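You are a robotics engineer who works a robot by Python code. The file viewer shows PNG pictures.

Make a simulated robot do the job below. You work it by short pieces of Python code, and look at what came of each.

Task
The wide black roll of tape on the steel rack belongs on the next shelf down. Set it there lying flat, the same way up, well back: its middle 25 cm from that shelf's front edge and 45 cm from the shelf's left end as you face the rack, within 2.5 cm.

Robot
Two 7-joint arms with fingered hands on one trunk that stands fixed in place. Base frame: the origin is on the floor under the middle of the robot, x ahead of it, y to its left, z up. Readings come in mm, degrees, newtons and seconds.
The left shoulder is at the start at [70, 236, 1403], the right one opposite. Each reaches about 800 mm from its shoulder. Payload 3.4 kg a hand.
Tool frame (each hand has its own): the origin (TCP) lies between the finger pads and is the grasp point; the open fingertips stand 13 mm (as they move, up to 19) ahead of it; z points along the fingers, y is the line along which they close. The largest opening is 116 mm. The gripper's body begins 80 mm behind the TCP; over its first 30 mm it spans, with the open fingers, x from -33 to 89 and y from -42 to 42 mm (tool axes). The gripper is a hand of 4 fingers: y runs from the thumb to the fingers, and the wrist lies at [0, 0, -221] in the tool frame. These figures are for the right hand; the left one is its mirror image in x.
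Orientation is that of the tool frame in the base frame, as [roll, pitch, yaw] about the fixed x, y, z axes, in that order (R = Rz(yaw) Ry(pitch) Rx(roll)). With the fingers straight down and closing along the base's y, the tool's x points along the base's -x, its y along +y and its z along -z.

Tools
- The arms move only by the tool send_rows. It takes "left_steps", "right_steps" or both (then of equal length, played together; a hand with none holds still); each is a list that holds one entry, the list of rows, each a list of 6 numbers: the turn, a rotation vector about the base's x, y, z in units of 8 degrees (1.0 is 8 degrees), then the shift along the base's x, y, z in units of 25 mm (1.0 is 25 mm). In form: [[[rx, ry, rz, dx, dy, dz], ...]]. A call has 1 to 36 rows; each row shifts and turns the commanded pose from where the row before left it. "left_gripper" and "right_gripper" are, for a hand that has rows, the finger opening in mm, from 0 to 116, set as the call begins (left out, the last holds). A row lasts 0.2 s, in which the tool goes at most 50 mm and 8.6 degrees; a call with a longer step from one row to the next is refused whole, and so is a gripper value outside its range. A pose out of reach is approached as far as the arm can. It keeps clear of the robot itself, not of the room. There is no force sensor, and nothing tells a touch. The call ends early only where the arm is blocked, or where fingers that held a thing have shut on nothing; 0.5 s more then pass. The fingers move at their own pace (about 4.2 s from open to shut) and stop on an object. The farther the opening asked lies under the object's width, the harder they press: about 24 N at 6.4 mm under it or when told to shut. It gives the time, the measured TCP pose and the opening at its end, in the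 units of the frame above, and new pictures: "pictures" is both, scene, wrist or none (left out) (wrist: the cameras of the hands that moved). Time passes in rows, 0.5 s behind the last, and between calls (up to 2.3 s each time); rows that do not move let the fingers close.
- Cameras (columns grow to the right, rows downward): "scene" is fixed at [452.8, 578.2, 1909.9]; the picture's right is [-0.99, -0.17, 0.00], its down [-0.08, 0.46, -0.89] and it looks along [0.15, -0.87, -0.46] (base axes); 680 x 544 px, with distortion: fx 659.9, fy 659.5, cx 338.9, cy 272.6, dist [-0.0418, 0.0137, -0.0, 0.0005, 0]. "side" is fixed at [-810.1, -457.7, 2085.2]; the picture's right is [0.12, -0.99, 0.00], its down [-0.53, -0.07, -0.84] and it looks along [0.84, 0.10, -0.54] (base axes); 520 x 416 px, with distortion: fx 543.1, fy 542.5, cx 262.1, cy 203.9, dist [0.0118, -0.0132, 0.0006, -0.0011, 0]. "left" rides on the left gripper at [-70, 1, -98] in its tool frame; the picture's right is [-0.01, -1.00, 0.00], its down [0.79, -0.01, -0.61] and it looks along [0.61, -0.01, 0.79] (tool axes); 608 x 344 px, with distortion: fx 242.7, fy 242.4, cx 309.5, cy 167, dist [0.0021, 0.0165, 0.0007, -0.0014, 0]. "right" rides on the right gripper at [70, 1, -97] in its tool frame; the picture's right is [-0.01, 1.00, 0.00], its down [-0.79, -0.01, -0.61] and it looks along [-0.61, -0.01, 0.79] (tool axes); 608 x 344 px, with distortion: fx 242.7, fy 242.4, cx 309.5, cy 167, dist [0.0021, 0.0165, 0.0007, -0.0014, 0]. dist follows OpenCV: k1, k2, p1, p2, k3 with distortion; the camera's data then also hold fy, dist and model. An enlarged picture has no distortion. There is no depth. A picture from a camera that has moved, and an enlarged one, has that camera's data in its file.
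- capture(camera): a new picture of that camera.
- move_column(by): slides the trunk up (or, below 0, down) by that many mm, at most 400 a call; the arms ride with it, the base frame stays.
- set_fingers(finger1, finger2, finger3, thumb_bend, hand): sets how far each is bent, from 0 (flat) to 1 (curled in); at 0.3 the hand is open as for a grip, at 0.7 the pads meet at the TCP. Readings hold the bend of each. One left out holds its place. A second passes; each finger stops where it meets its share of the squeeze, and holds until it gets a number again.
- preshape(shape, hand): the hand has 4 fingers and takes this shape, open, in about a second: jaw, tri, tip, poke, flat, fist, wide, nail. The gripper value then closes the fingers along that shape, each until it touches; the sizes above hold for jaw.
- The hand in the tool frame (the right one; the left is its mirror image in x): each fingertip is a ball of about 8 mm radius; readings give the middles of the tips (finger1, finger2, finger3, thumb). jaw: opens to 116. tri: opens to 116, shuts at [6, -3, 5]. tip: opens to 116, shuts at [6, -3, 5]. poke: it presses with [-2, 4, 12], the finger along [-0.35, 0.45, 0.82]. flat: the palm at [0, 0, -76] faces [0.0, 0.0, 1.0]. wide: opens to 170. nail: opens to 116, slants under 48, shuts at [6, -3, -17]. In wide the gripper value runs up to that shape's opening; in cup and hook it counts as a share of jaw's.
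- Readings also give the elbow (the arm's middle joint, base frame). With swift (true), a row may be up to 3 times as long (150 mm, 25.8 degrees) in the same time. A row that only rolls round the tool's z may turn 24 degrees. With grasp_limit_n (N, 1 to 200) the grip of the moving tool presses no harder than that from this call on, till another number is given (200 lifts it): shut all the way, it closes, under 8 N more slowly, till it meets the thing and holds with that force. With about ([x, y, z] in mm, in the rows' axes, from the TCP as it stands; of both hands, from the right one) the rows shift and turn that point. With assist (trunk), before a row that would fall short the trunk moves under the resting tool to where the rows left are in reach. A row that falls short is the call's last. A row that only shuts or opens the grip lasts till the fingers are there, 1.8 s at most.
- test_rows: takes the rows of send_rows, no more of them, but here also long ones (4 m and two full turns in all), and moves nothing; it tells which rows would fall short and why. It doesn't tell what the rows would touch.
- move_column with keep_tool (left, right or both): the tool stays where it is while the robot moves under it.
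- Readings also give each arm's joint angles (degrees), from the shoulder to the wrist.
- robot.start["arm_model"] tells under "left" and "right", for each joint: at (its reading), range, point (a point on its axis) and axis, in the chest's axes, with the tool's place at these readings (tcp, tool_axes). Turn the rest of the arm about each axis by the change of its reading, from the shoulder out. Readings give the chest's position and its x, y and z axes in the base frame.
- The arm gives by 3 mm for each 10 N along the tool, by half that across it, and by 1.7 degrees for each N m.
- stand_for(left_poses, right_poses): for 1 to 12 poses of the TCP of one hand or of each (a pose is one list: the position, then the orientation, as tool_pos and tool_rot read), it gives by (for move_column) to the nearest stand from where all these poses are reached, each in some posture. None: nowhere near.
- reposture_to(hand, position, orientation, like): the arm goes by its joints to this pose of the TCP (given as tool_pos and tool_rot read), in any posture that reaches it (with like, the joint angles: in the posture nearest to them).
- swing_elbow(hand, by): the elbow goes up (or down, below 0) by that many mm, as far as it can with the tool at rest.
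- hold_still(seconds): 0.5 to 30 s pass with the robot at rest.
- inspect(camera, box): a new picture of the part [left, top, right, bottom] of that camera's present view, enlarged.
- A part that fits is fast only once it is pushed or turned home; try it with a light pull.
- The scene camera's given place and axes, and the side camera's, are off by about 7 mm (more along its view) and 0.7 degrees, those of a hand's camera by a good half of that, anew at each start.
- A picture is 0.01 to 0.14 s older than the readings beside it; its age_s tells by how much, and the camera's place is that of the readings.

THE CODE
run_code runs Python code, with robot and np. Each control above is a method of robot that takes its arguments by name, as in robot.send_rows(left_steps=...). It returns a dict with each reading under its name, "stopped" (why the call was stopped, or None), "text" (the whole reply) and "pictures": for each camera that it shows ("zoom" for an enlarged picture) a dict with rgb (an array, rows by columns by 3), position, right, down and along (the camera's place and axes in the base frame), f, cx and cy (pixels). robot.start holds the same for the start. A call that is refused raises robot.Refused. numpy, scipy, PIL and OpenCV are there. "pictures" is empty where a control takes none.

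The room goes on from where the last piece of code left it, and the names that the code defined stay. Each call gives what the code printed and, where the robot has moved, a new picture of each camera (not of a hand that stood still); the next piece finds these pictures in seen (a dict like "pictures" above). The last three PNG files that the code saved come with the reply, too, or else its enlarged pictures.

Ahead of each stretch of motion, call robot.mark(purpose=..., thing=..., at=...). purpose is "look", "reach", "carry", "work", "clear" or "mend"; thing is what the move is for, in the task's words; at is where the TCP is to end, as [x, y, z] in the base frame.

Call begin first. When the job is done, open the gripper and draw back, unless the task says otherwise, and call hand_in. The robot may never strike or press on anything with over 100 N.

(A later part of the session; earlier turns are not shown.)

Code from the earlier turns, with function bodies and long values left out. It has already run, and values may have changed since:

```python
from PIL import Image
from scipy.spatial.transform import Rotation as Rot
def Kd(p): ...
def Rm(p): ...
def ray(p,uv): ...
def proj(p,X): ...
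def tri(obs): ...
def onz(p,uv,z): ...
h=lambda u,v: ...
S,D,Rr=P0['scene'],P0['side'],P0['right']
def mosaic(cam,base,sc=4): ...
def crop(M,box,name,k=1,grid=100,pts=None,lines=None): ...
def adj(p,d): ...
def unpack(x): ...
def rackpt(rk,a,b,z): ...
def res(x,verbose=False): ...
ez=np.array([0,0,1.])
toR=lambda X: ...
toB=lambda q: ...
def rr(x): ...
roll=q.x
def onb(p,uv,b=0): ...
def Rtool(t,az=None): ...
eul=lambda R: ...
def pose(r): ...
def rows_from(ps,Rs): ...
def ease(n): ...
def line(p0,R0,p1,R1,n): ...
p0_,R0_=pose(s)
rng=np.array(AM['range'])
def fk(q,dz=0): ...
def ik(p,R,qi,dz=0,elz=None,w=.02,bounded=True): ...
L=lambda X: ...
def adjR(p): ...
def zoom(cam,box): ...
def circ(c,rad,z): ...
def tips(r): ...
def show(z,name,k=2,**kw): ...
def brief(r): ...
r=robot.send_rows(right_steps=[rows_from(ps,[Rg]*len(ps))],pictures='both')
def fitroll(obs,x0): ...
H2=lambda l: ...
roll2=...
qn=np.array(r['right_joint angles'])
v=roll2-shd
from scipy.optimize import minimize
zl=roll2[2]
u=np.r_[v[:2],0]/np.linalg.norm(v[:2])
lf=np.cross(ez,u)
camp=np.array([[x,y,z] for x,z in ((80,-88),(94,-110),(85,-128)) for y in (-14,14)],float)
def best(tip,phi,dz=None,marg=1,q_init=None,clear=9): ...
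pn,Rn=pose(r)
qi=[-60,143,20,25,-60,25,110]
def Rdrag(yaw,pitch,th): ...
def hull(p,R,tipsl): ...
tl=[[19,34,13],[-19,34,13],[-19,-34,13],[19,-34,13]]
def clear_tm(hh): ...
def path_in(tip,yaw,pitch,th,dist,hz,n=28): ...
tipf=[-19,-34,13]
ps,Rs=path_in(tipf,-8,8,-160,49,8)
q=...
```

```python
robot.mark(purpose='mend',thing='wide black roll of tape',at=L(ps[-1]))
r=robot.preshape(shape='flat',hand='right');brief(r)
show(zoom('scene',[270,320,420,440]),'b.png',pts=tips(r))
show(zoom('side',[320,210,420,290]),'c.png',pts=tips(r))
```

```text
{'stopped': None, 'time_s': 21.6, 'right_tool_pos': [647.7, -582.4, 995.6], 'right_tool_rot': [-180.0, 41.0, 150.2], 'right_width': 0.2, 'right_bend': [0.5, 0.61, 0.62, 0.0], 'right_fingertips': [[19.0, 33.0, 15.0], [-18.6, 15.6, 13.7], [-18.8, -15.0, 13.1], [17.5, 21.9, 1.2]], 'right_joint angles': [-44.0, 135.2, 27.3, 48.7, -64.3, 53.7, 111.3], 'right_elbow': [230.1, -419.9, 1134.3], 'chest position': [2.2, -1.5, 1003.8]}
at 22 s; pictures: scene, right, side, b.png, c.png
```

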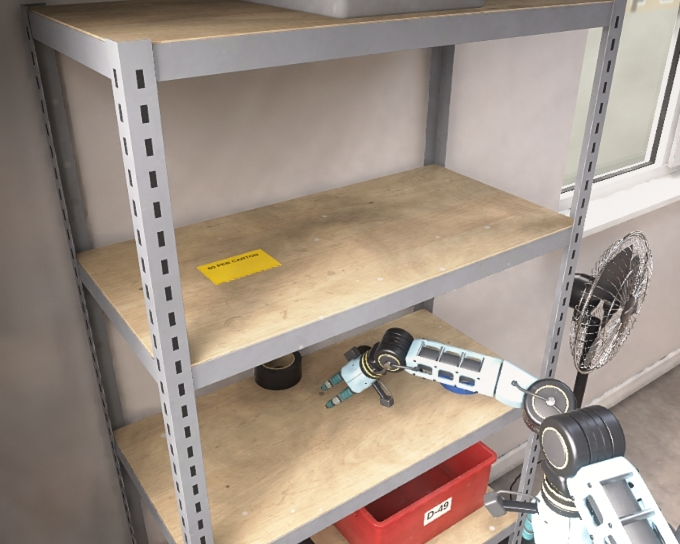

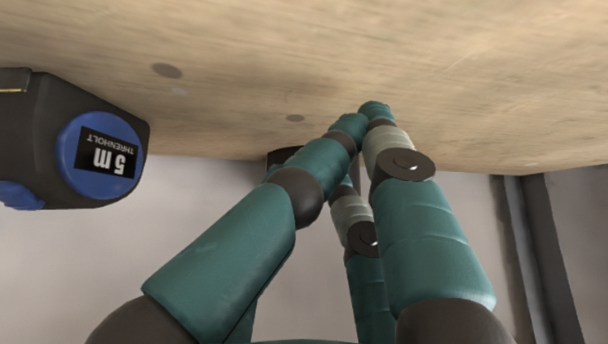

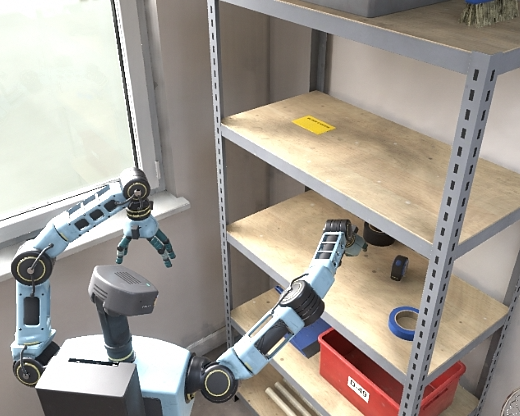

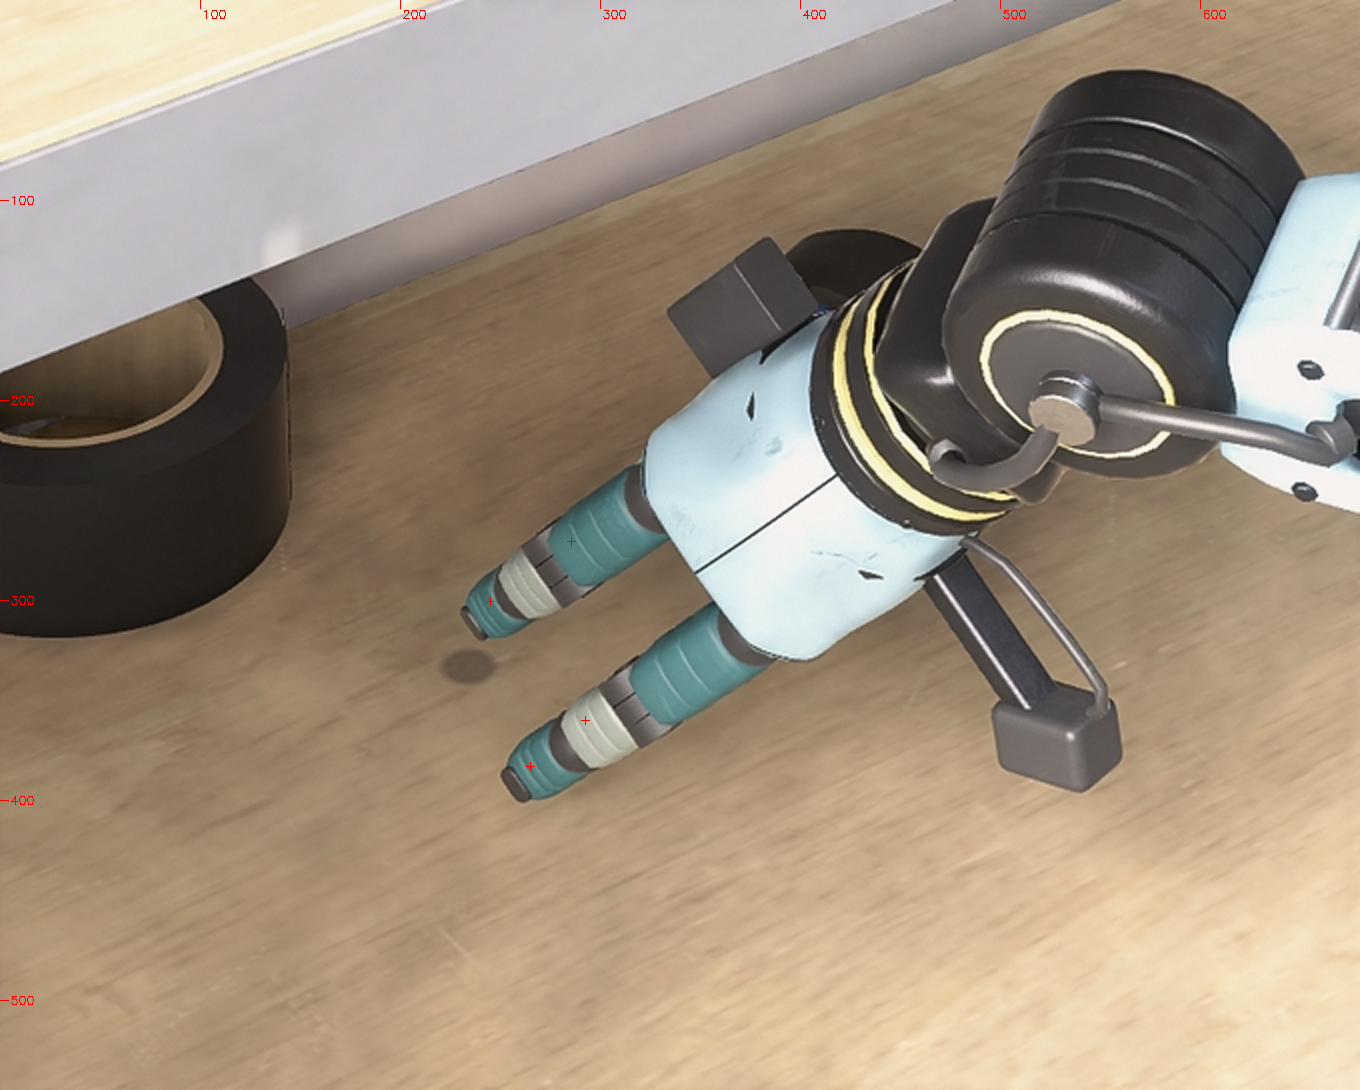

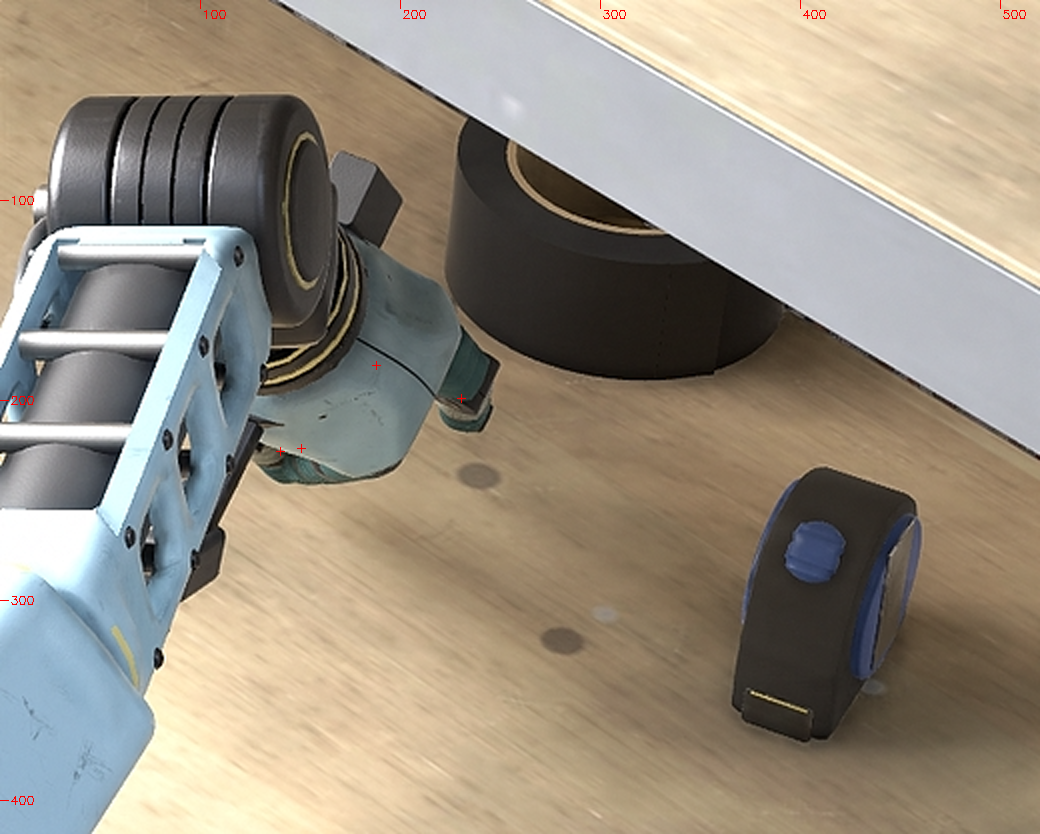

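```python
tl=np.array(r['right_fingertips']);tipf=(tl[1]+tl[2])/2
def path_in(tip,yaw,pitch,th,dist,hz,n=28):
    tip=np.array(tip,float);Re=Rdrag(yaw,pitch,th)
    pe=roll2-dist*u+(56+hz)*ez-Re.apply(tip)
    w0=pn+Rn.apply([0,0,-221]);w1=pe+Re.apply([0,0,-221])
    ps,Rs=[pn],[Rn]
    sp=np.minimum(1,np.minimum(np.arange(1,n+1),np.arange(n,0,-1))/4);tt=np.minimum(1,np.cumsum(sp)/sp.sum())
    for t in tt:
        a=1-(1-t)**1.2
        R=Rdrag(.6+(yaw-.6)*a,49+(pitch-49)*a,th*t);Rs.append(R)
        w=w0+(w1-w0)*np.array([t**2,t**2,t])+ez*170*t*(1-t)**2;ps.append(w+R.apply([0,0,221]))
    return ps,Rs
ps,Rs=path_in(tipf,-1,8,-180,48,9);q=qn;mz=[];mt=[]
for p,R,row in zip(ps[1:],Rs[1:],rows_from(ps,Rs)):
    q,e,el=ik(p,R,q,-399);hh=toR(hull(p,R,tl));mz.append(hh[:,2].min());mt.append(clear_tm(hh));tp=p+R.apply(tl)
    print(q.round(),round(e,1),'minz',mz[-1].round(),'tm',mt[-1].round(),round(8*np.linalg.norm(row[:3]),1),np.linalg.norm((tp-roll2)[:,:2],axis=1).round(),tp[:,2].round())
tr=robot.test_rows(right_steps=[rows_from(ps,Rs)+[[0,0,0,0,0,-.28]]*2])['text'];print(tr)
assert 'every row' in tr and min(mz)>958 and min(mt)>20
r=robot.send_rows(right_steps=[rows_from(ps,Rs)],pictures='both');brief(r);cmd,Rc=ps[-1],Rs[-1]
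def rel(r,c):
    d=tips(r)-c;return np.c_[d@u,d@lf,d[:,2]]
print(cmd,rel(r,roll2))
def rlines(c): return [circ(c,roll[3],c[2]+48),circ(c,roll[4],c[2]+48),circ(c,roll[3],c[2])]
show(zoom('scene',[245,320,358,410]),'b.png',pts=tips(r),lines=rlines(roll2))
show(zoom('side',[320,190,407,260]),'c.png',pts=tips(r),lines=rlines(roll2))
show(zoom('right',[190,80,430,216]),'a.png',pts=tips(r),lines=rlines(roll2))
```

```text
[-45. 135.  28.  47. -64.  53. 109.] 0.0 minz 964.0 tm 83.0 1.8 [184. 155. 155. 191.] [ 973. 1000. 1001.  985.]
[-45. 135.  28.  47. -64.  53. 105.] 0.0 minz 967.0 tm 83.0 3.7 [182. 153. 151. 188.] [ 976. 1003. 1005.  987.]
[-45. 135.  29.  47. -65.  52. 100.] 0.0 minz 970.0 tm 78.0 5.6 [179. 150. 146. 185.] [ 979. 1007. 1012.  991.]
[-46. 135.  29.  46. -67.  50.  94.] 0.0 minz 973.0 tm 74.0 7.4 [174. 146. 140. 180.] [ 982. 1012. 1020.  995.]
[-46. 135.  30.  46. -68.  48.  87.] 0.0 minz 976.0 tm 71.0 7.4 [169. 143. 134. 175.] [ 985. 1016. 1026.  998.]
[-46. 135.  30.  46. -69.  47.  81.] 0.0 minz 978.0 tm 71.0 7.4 [164. 139. 128. 170.] [ 987. 1019. 1032. 1001.]
[-47. 135.  30.  46. -70.  45.  74.] 0.0 minz 980.0 tm 74.0 7.4 [159. 136. 123. 164.] [ 989. 1021. 1037. 1004.]
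[-47. 135.  30.  46. -72.  43.  68.] 0.0 minz 982.0 tm 66.0 7.4 [153. 132. 118. 158.] [ 991. 1022. 1041. 1006.]
[-47. 135.  30.  46. -73.  41.  62.] 0.0 minz 983.0 tm 60.0 7.4 [147. 129. 114. 153.] [ 992. 1023. 1044. 1008.]
[-48. 135.  30.  46. -74.  39.  56.] 0.0 minz 985.0 tm 56.0 7.4 [141. 125. 109. 147.] [ 994. 1023. 1046. 1010.]
[-48. 135.  30.  46. -76.  37.  51.] 0.0 minz 987.0 tm 54.0 7.4 [135. 121. 106. 141.] [ 996. 1022. 1047. 1012.]
[-49. 135.  30.  46. -77.  35.  45.] 0.0 minz 988.0 tm 49.0 7.4 [128. 117. 102. 135.] [ 997. 1021. 1047. 1014.]
[-50. 135.  30.  45. -79.  33.  39.] 0.0 minz 990.0 tm 47.0 7.4 [122. 113.  99. 129.] [ 999. 1020. 1047. 1016.]
[-50. 136.  29.  45. -81.  30.  34.] 0.0 minz 993.0 tm 49.0 7.4 [117. 108.  95. 124.] [1002. 1018. 1046. 1018.]
[-51. 136.  29.  45. -82.  28.  29.] 0.0 minz 995.0 tm 53.0 7.4 [111. 104.  92. 118.] [1004. 1016. 1044. 1020.]
[-52. 136.  28.  44. -84.  26.  24.] 0.0 minz 998.0 tm 60.0 7.4 [105.  99.  89. 113.] [1007. 1015. 1042. 1022.]
[-53. 137.  28.  44. -86.  24.  20.] 0.0 minz 1001.0 tm 59.0 7.4 [100.  94.  86. 107.] [1010. 1013. 1040. 1024.]
[-54. 137.  27.  43. -88.  22.  15.] 0.0 minz 1003.0 tm 58.0 7.4 [ 95.  89.  83. 102.] [1014. 1012. 1037. 1027.]
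[-55. 138.  26.  42. -89.  20.  11.] 0.0 minz 1001.0 tm 59.0 7.3 [90. 84. 80. 97.] [1018. 1010. 1034. 1029.]
[-56. 139.  25.  41. -91.  18.   8.] 0.0 minz 1000.0 tm 61.0 7.3 [85. 79. 76. 92.] [1022. 1009. 1031. 1032.]
[-58. 140.  23.  39. -93.  16.   4.] 0.0 minz 1000.0 tm 64.0 7.3 [80. 75. 73. 87.] [1026. 1009. 1028. 1035.]
[-59. 141.  22.  38. -95.  14.   1.] 0.0 minz 1000.0 tm 68.0 7.3 [76. 70. 69. 82.] [1030. 1009. 1025. 1038.]
[-61. 142.  21.  36. -97.  12.  -3.] 0.0 minz 997.0 tm 73.0 7.3 [71. 65. 65. 77.] [1035. 1009. 1022. 1041.]
[-63. 143.  20.  33. -98.  11.  -7.] 0.0 minz 993.0 tm 77.0 7.3 [66. 61. 61. 72.] [1039. 1010. 1019. 1044.]
[-65. 144.  19.  30. -98.  10. -13.] 0.0 minz 989.0 tm 72.0 7.3 [61. 56. 57. 67.] [1044. 1011. 1016. 1047.]
[-66. 147.   8.  28. -87.   6. -17.] 0.5 minz 988.0 tm 69.0 5.5 [57. 53. 54. 63.] [1047. 1012. 1014. 1049.]
[-66. 147.   8.  28. -95.   6. -13.] 2.3 minz 987.0 tm 67.0 3.6 [54. 51. 51. 61.] [1049. 1012. 1013. 1050.]
[-66. 147.   8.  28. -98.   6. -11.] 3.3 minz 987.0 tm 66.0 1.8 [53. 50. 50. 59.] [1049. 1012. 1012. 1050.]
every row is in reach
right fingertips at the last pose, as now bent (base frame): [[753.0, -674.0, 1036.0], [757.0, -655.0, 998.0], [771.0, -629.0, 998.0], [746.0, -657.0, 1037.0]]
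{'stopped': None, 'time_s': 27.9, 'right_tool_pos': [755.7, -635.8, 1034.8], 'right_tool_rot': [-174.2, -81.8, -37.3], 'right_width': 0.2, 'right_bend': [0.52, 0.64, 0.63, 0.7], 'right_fingertips': [[17.9, 31.2, 13.4], [-19.1, 10.5, 12.9], [-19.2, -11.2, 14.0], [17.7, 21.9, -2.9]], 'right_joint angles': [-66.2, 146.2, 12.2, 27.6, -94.6, 7.5, -18.2], 'right_elbow': [291.6, -382.7, 1072.3], 'chest position': [2.5, -1.5, 1003.7]}
[ 754.04 -637.04 1032.75] [[-42.72 -29.36 102.8 ]
 [-48.01  -8.02  66.55]
 [-46.47  13.66  66.61]
 [-58.68 -19.75 105.05]]
at 28 s; pictures: scene, right, side, b.png, c.png, a.png
```

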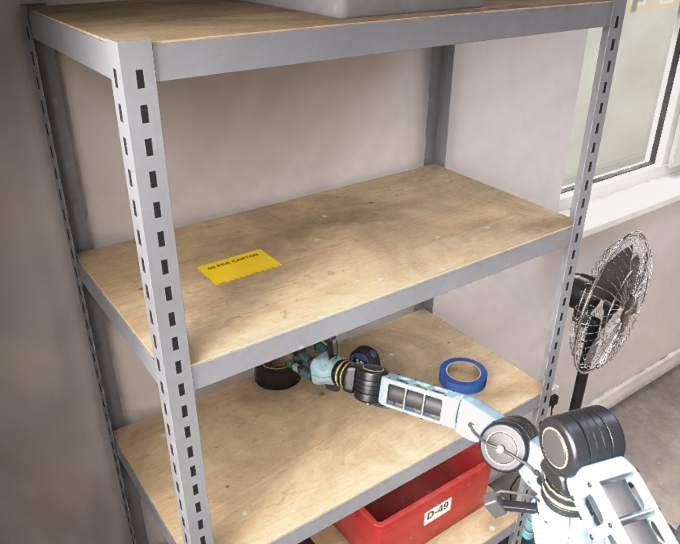

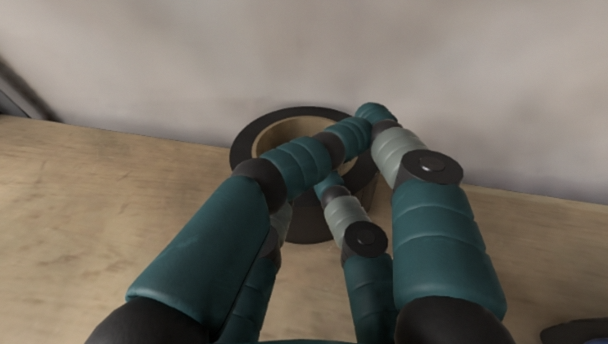

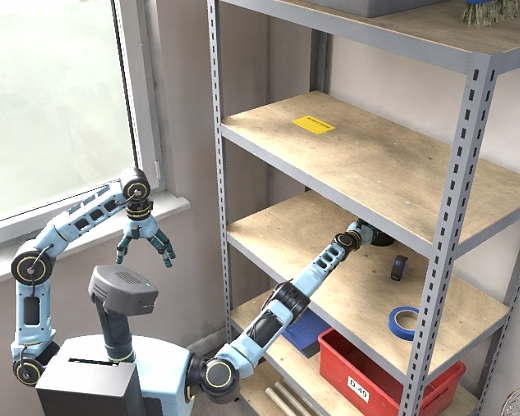

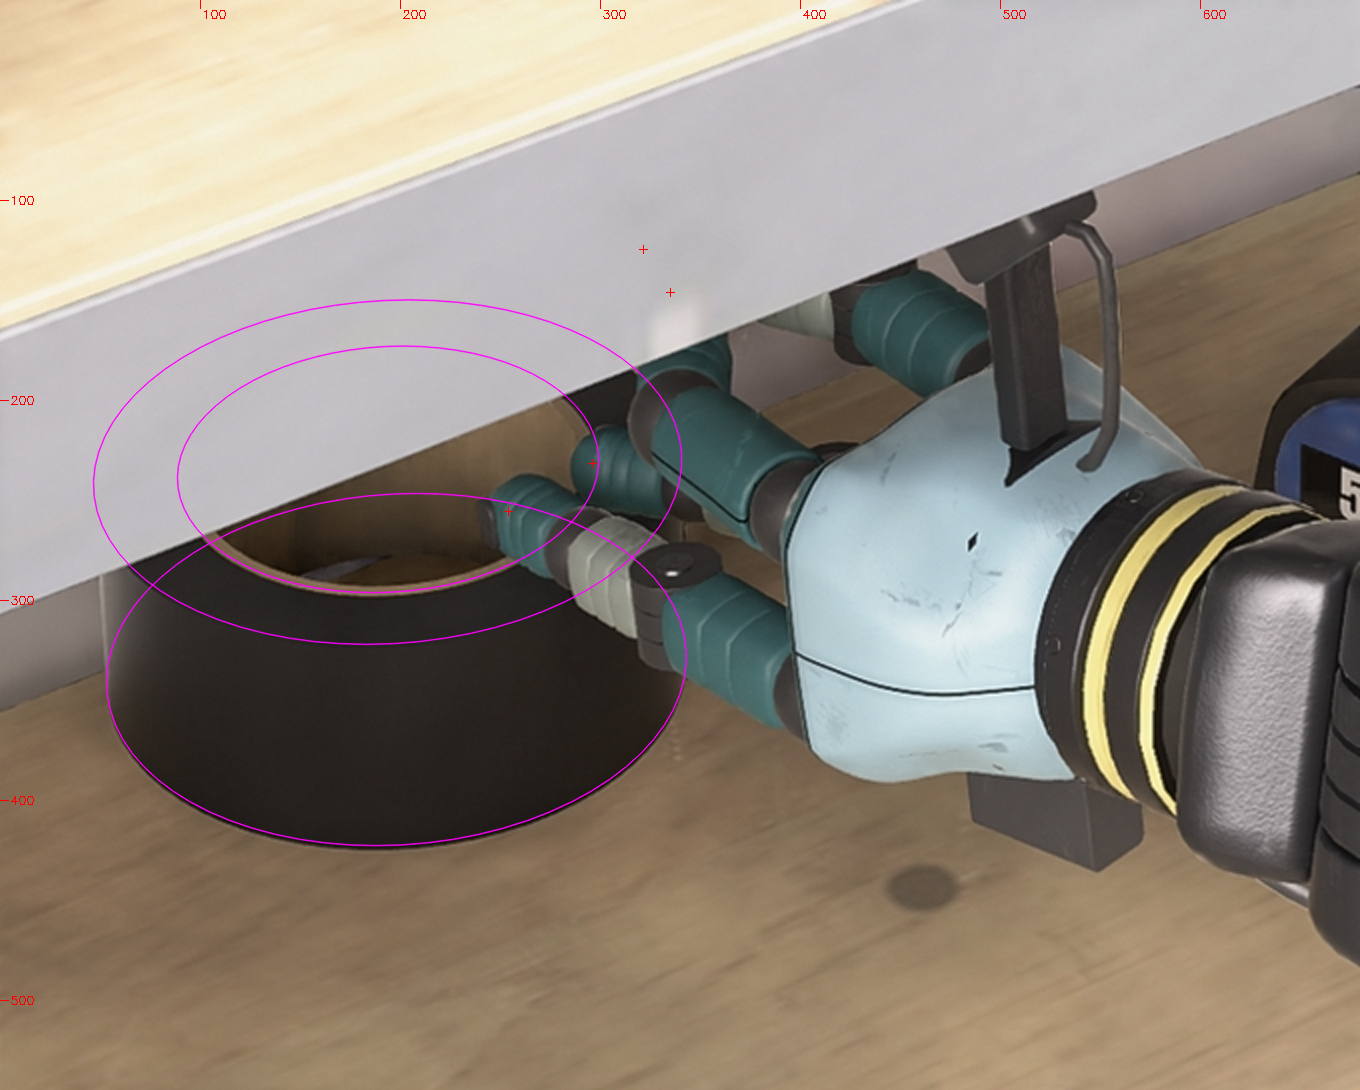

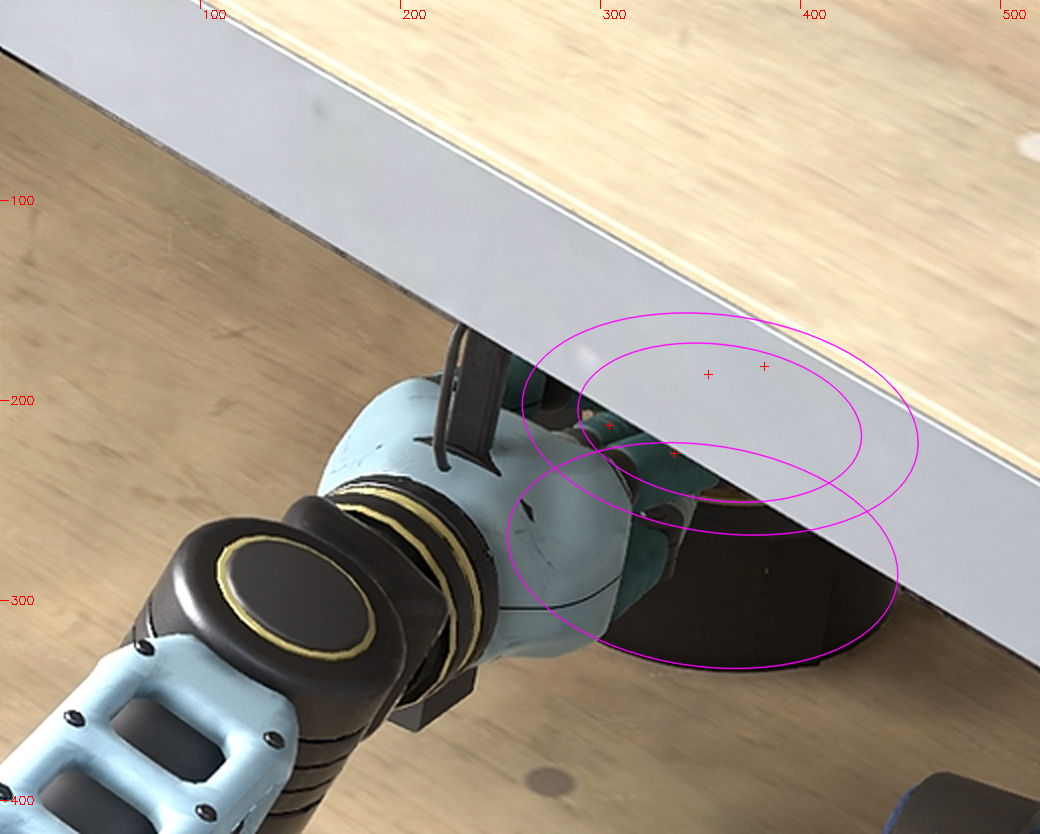

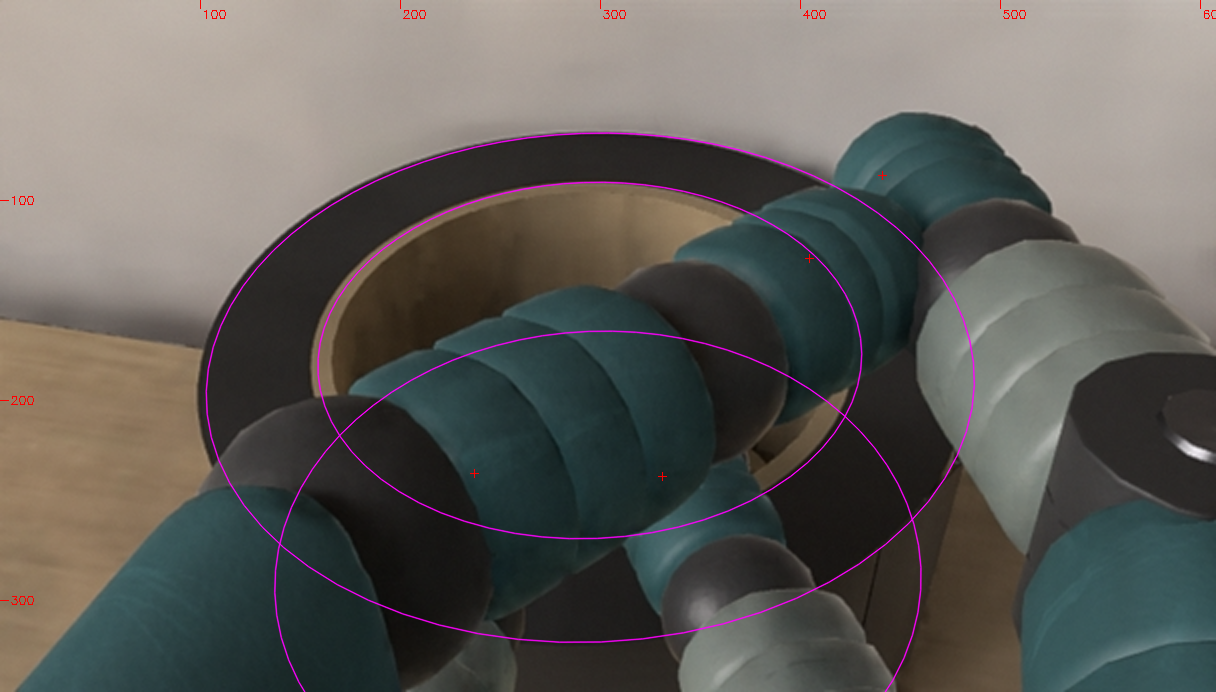

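```python
tl=np.array(r['right_fingertips']);tipf=(tl[1]+tl[2])/2
tc=cmd+Rc.apply(tipf)
R2=Rdrag(-1,9.5,-180);t2=tc-14.5*ez-2*u-1*lf;p2=t2-R2.apply(tipf)
rows=line(cmd,Rc,p2,R2,5);tr=robot.test_rows(right_steps=[rows])['text'];print(tr);assert 'every row' in tr
robot.mark(purpose='mend',thing='wide black roll of tape',at=L(p2))
r=robot.send_rows(right_steps=[rows],pictures='both');brief(r);cmd,Rc=p2,R2
print(cmd,rel(r,roll2))
show(zoom('scene',[245,320,358,410]),'b.png',pts=tips(r),lines=rlines(roll2))
show(zoom('right',[190,80,430,216]),'a.png',pts=tips(r),lines=rlines(roll2))
```

```text
every row is in reach
right fingertips at the last pose, as now bent (base frame): [[749.0, -671.0, 1036.0], [755.0, -649.0, 999.0], [767.0, -632.0, 999.0], [740.0, -655.0, 1038.0]]
{'stopped': None, 'time_s': 29.4, 'right_tool_pos': [752.1, -635.0, 1022.1], 'right_tool_rot': [-174.0, -80.9, -37.6], 'right_width': 0.2, 'right_bend': [0.52, 0.64, 0.63, 0.7], 'right_fingertips': [[17.9, 31.2, 13.4], [-19.1, 10.5, 12.9], [-19.2, -11.2, 14.0], [17.7, 21.9, -2.9]], 'right_joint angles': [-66.1, 144.6, 16.0, 29.9, -103.6, 8.5, -13.0], 'right_elbow': [286.4, -388.0, 1068.6], 'chest position': [0.2, -0.6, 1003.3]}
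[ 752.27 -637.18 1018.52] [[-46.05 -30.55  89.79]
 [-51.86  -9.11  53.67]
 [-50.29  12.56  53.76]
 [-61.96 -20.92  92.31]]
at 29 s; pictures: scene, right, side, b.png, a.png
```

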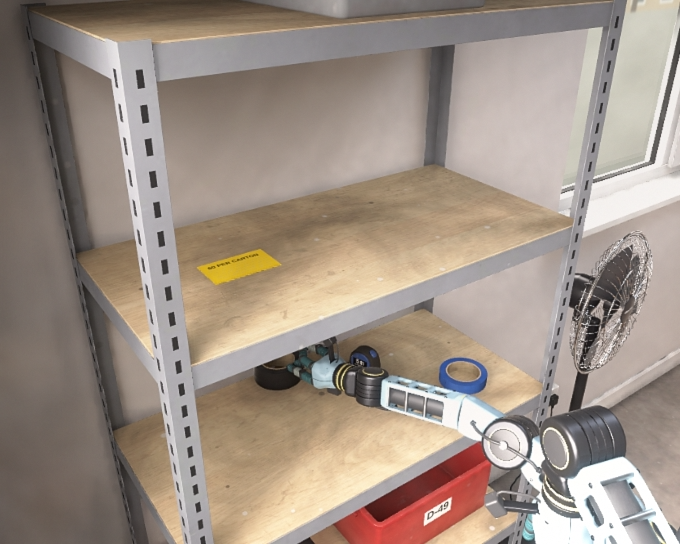

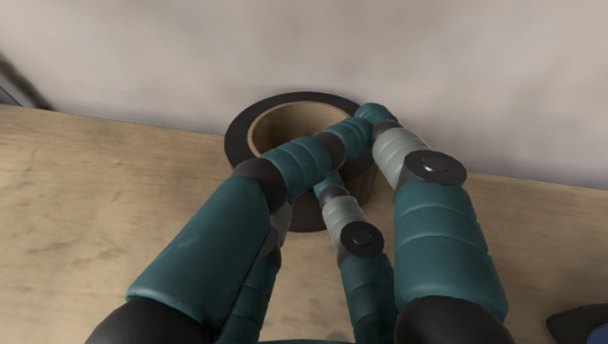

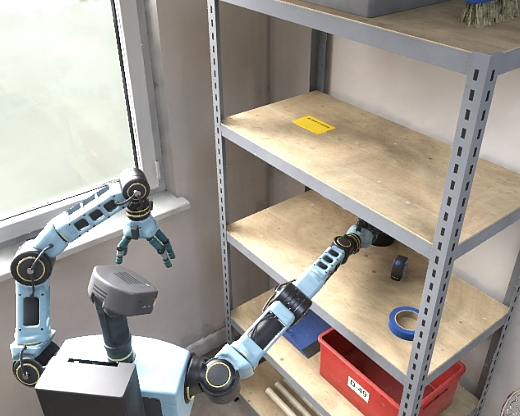

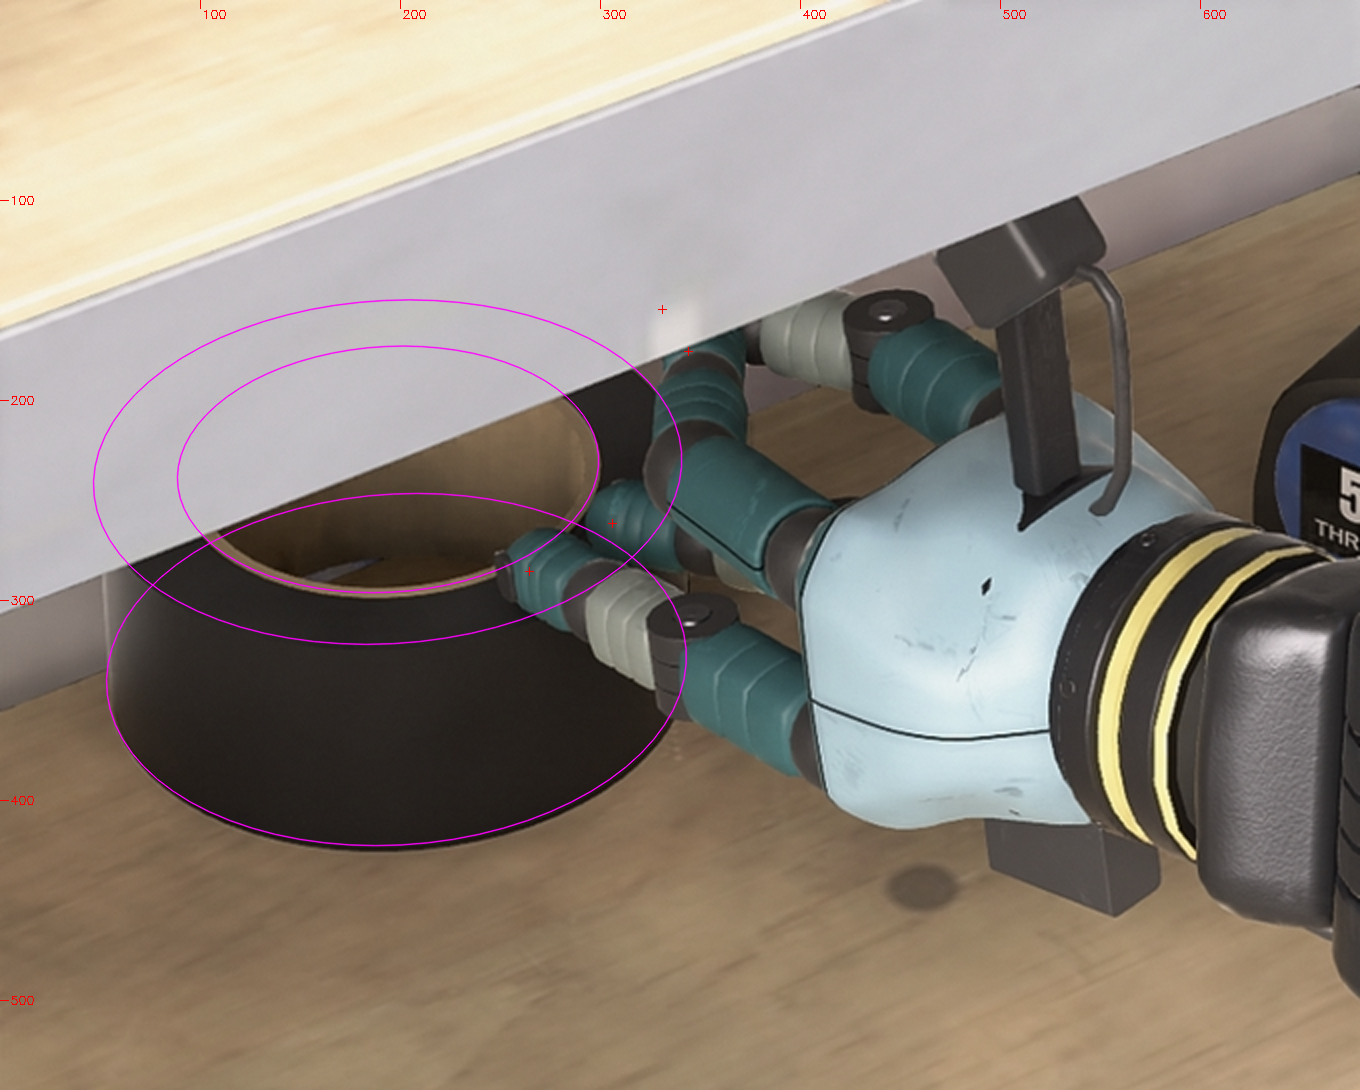

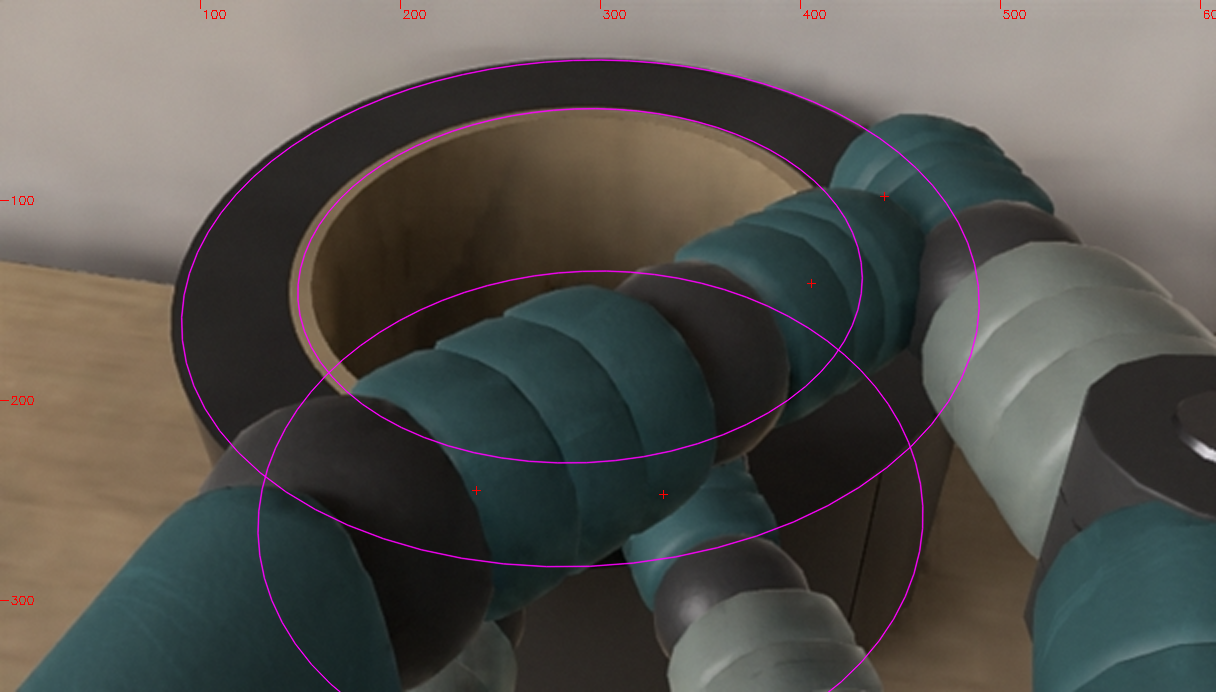

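```python
def settled():
    c=robot.capture(camera='right')['pictures']['right']
    Rt=Rm(c).T@Rm(Rr)@R0_.as_matrix();o=R0_.inv().apply(Rr['position']-p0_);return c['position']-Rt@o,Rot.from_matrix(Rt)
pp,RR=settled();print('settled',pp,(pp+RR.apply(tipf)-roll2)@np.array([u,lf,ez]).T)
goal=toB([450,251,zl]);dv=goal-roll2;dn=dv/np.linalg.norm(dv);print(dv,np.linalg.norm(dv))
robot.mark(purpose='mend',thing='wide black roll of tape',at=L(cmd+dv))
ps=[cmd]+[cmd-1.5*ez+dn*k for k in (0,2,5,8,10)]
r=robot.send_rows(right_steps=[rows_from(ps,[Rc]*len(ps))],pictures='both');brief(r);cmd=ps[-1]
pp,RR=settled();print('settled',pp,(pp+RR.apply(tipf)-roll2)@np.array([u,lf,ez]).T)
c3=roll2+dn*10.6
print(cmd,rel(r,c3))
show(zoom('scene',[245,320,358,410]),'b.png',pts=tips(r),lines=rlines(c3))
show(zoom('right',[190,80,430,216]),'a.png',pts=tips(r),lines=rlines(c3))
```

```text
settled [ 750.15 -636.45 1022.28] [-52.05  -0.5   53.89]
[-148.88   75.11    0.  ] 166.75476401982795
{'stopped': None, 'time_s': 31.1, 'right_tool_pos': [743.1, -630.9, 1023.0], 'right_tool_rot': [-173.9, -81.1, -37.6], 'right_width': 0.2, 'right_bend': [0.52, 0.64, 0.65, 0.7], 'right_fingertips': [[19.1, 32.3, 12.9], [-18.9, 11.3, 13.4], [-18.0, -9.6, 13.3], [17.7, 21.9, -2.9]], 'right_joint angles': [-61.0, 140.9, 19.7, 39.4, -128.8, 12.3, 5.6], 'right_elbow': [271.6, -399.7, 1087.1], 'chest position': [-0.2, -0.3, 1003.3]}
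settled [ 742.2  -631.84 1022.35] [-61.15  -0.55  54.  ]
[ 743.35 -632.67 1017.02] [[-45.64 -31.98  91.99]
 [-50.53 -10.26  54.72]
 [-50.04  10.62  55.96]
 [-61.24 -21.26  93.21]]
at 31 s; pictures: scene, right, side, b.png, a.png
```

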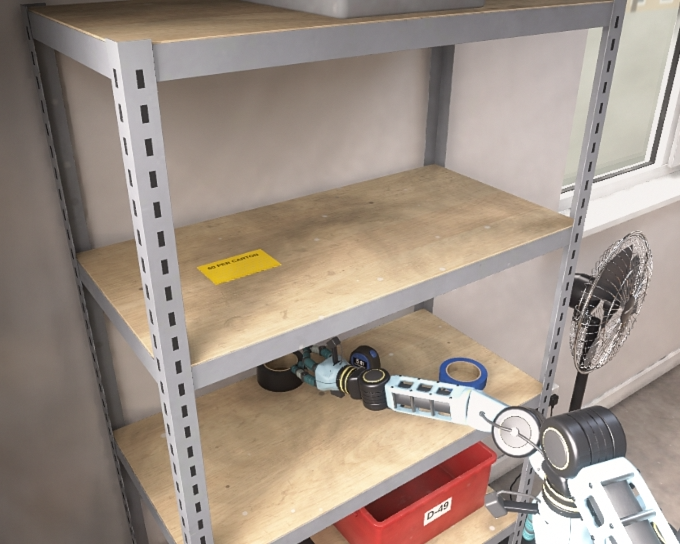

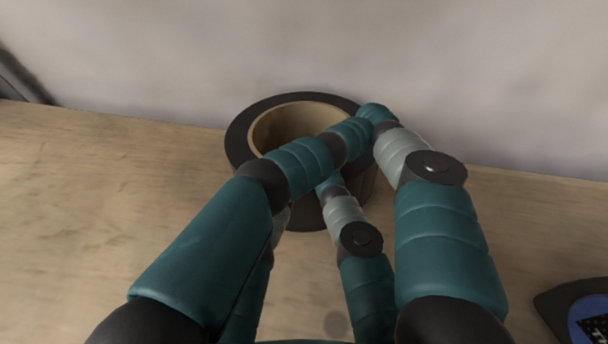

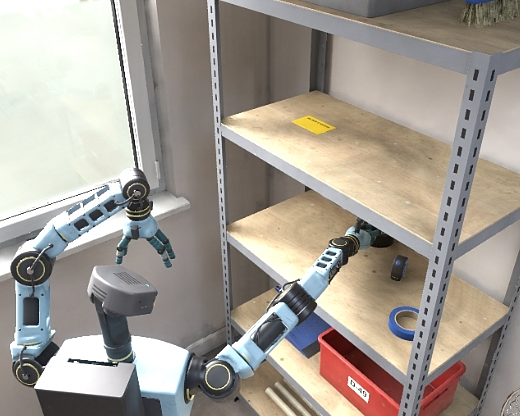

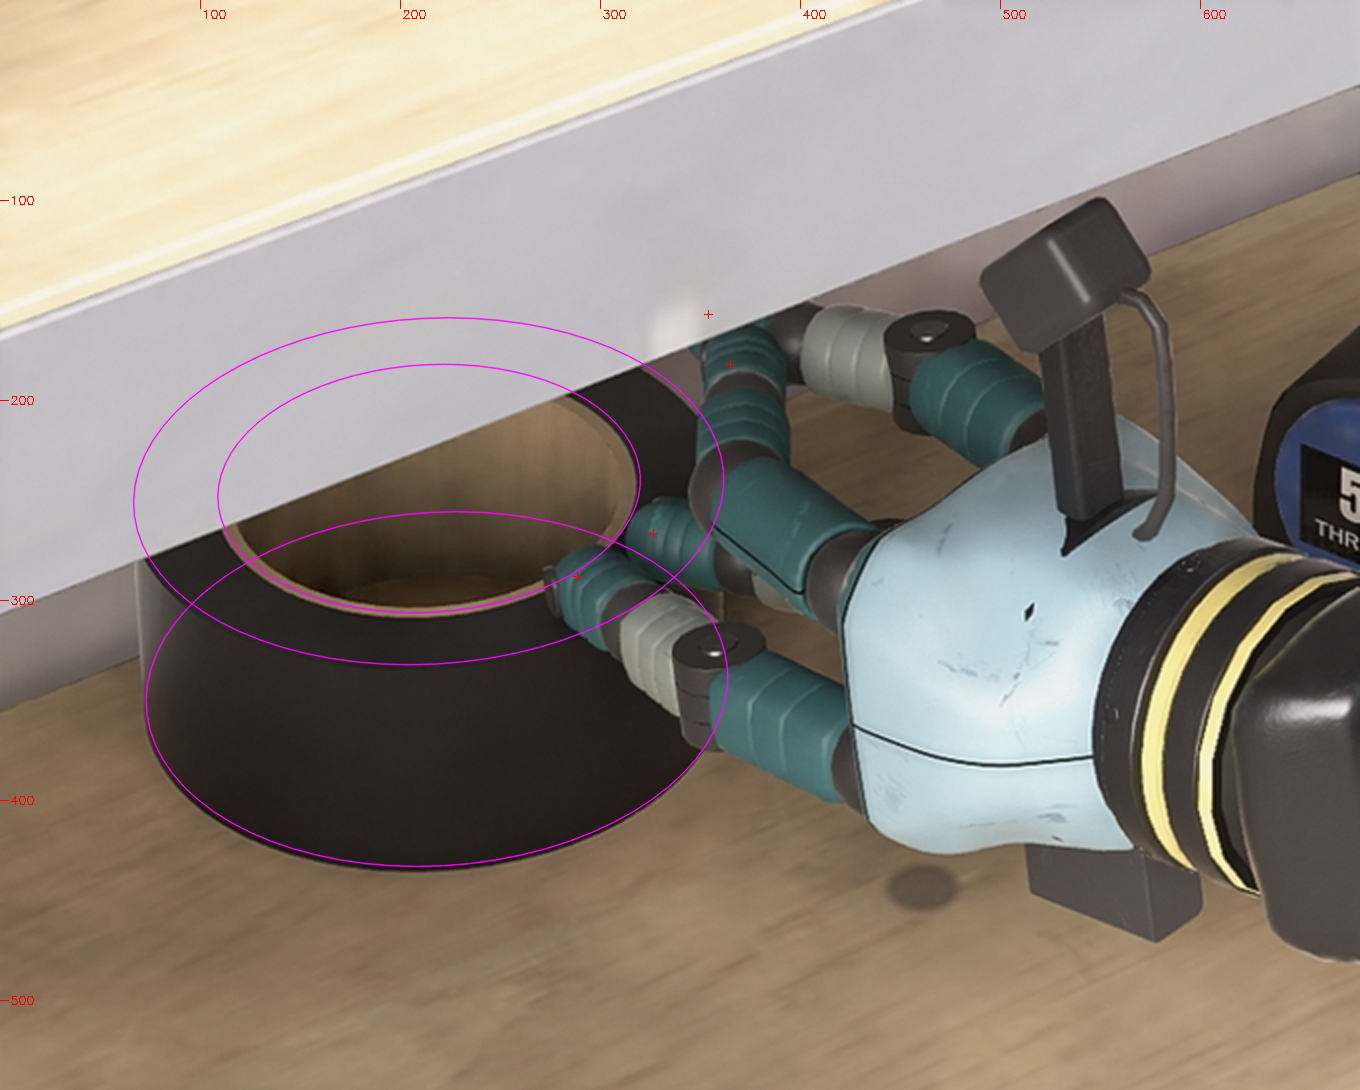

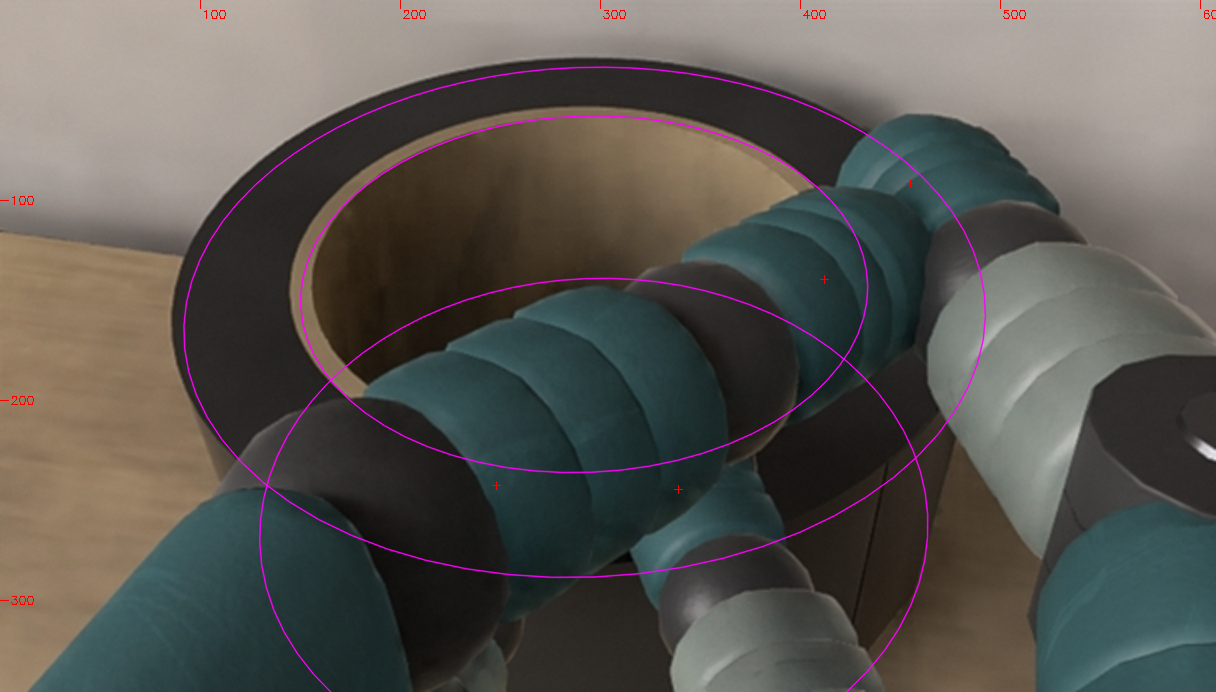

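```python
Wd=r['pictures']['right']['rgb']
tr=robot.test_rows(right_steps=[line(cmd,Rc,cmd+dn*80,Rc,12)+line(cmd+dn*80,Rc,cmd+dn*158,Rc,10)])['text'];print(tr)
q=np.array(r['right_joint angles'])
for k in range(0,161,20):
    q,e,el=ik(cmd+dn*k,Rc,q,-399);print(k,q.round(),round(e,1),toR(el).round())
assert 'every row' in tr
r=robot.send_rows(right_steps=[line(cmd,Rc,cmd+dn*80,Rc,12)],pictures='both');brief(r);cmd=cmd+dn*80
pp,RR=settled();print('settled',pp,(pp+RR.apply(tipf)-roll2)@np.array([u,lf,ez]).T)
c3=roll2+dn*90
print(cmd,rel(r,c3))
show(zoom('scene',[260,325,373,415]),'b.png',pts=tips(r),lines=rlines(c3))
Image.fromarray(np.vstack([Wd,r['pictures']['right']['rgb']])).save('a.png')
```

```text
every row is in reach
right fingertips at the last pose, as now bent (base frame): [[599.0, -596.0, 1035.0], [604.0, -574.0, 997.0], [615.0, -556.0, 998.0], [590.0, -579.0, 1036.0]]
0 [ -63.  142.   18.   37. -124.   11.    2.] 0.0 [ 580. -152. 1081.]
20 [ -55.  135.   23.   51. -142.   18.   10.] 0.0 [ 617. -155. 1097.]
40 [ -49.  130.   24.   61. -148.   23.   11.] 0.0 [ 644. -160. 1105.]
60 [ -44.  126.   23.   70. -152.   28.   11.] 0.0 [ 668. -166. 1109.]
80 [ -38.  122.   21.   78. -154.   32.   10.] 0.0 [ 690. -172. 1110.]
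100 [ -32.  119.   19.   85. -155.   35.    9.] 0.0 [ 711. -178. 1108.]
120 [ -26.  115.   17.   91. -156.   39.    6.] 0.0 [ 730. -185. 1102.]
140 [ -20.  111.   14.   97. -157.   42.    3.] 0.0 [ 749. -191. 1093.]
160 [ -12.  107.   10.  103. -157.   46.   -1.] 0.0 [ 767. -198. 1079.]
{'stopped': None, 'time_s': 34.2, 'right_tool_pos': [670.6, -594.7, 1022.4], 'right_tool_rot': [-174.0, -81.1, -37.5], 'right_width': 0.2, 'right_bend': [0.52, 0.64, 0.64, 0.7], 'right_fingertips': [[19.1, 32.3, 12.9], [-18.5, 10.2, 12.9], [-17.9, -10.8, 13.3], [17.7, 21.9, -2.9]], 'right_joint angles': [-37.2, 121.3, 22.6, 79.0, -154.4, 33.1, 9.9], 'right_elbow': [183.4, -464.2, 1107.0], 'chest position': [-0.2, -0.6, 1003.6]}
settled [ 669.71 -593.82 1022.03] [-142.88   -4.39   53.7 ]
[ 671.92 -596.64 1017.02] [[-47.25 -32.41  91.4 ]
 [-52.54  -9.6   54.61]
 [-51.61  11.38  55.48]
 [-62.85 -21.69  92.61]]
at 34 s; pictures: scene, right, side, b.png, a.png
```

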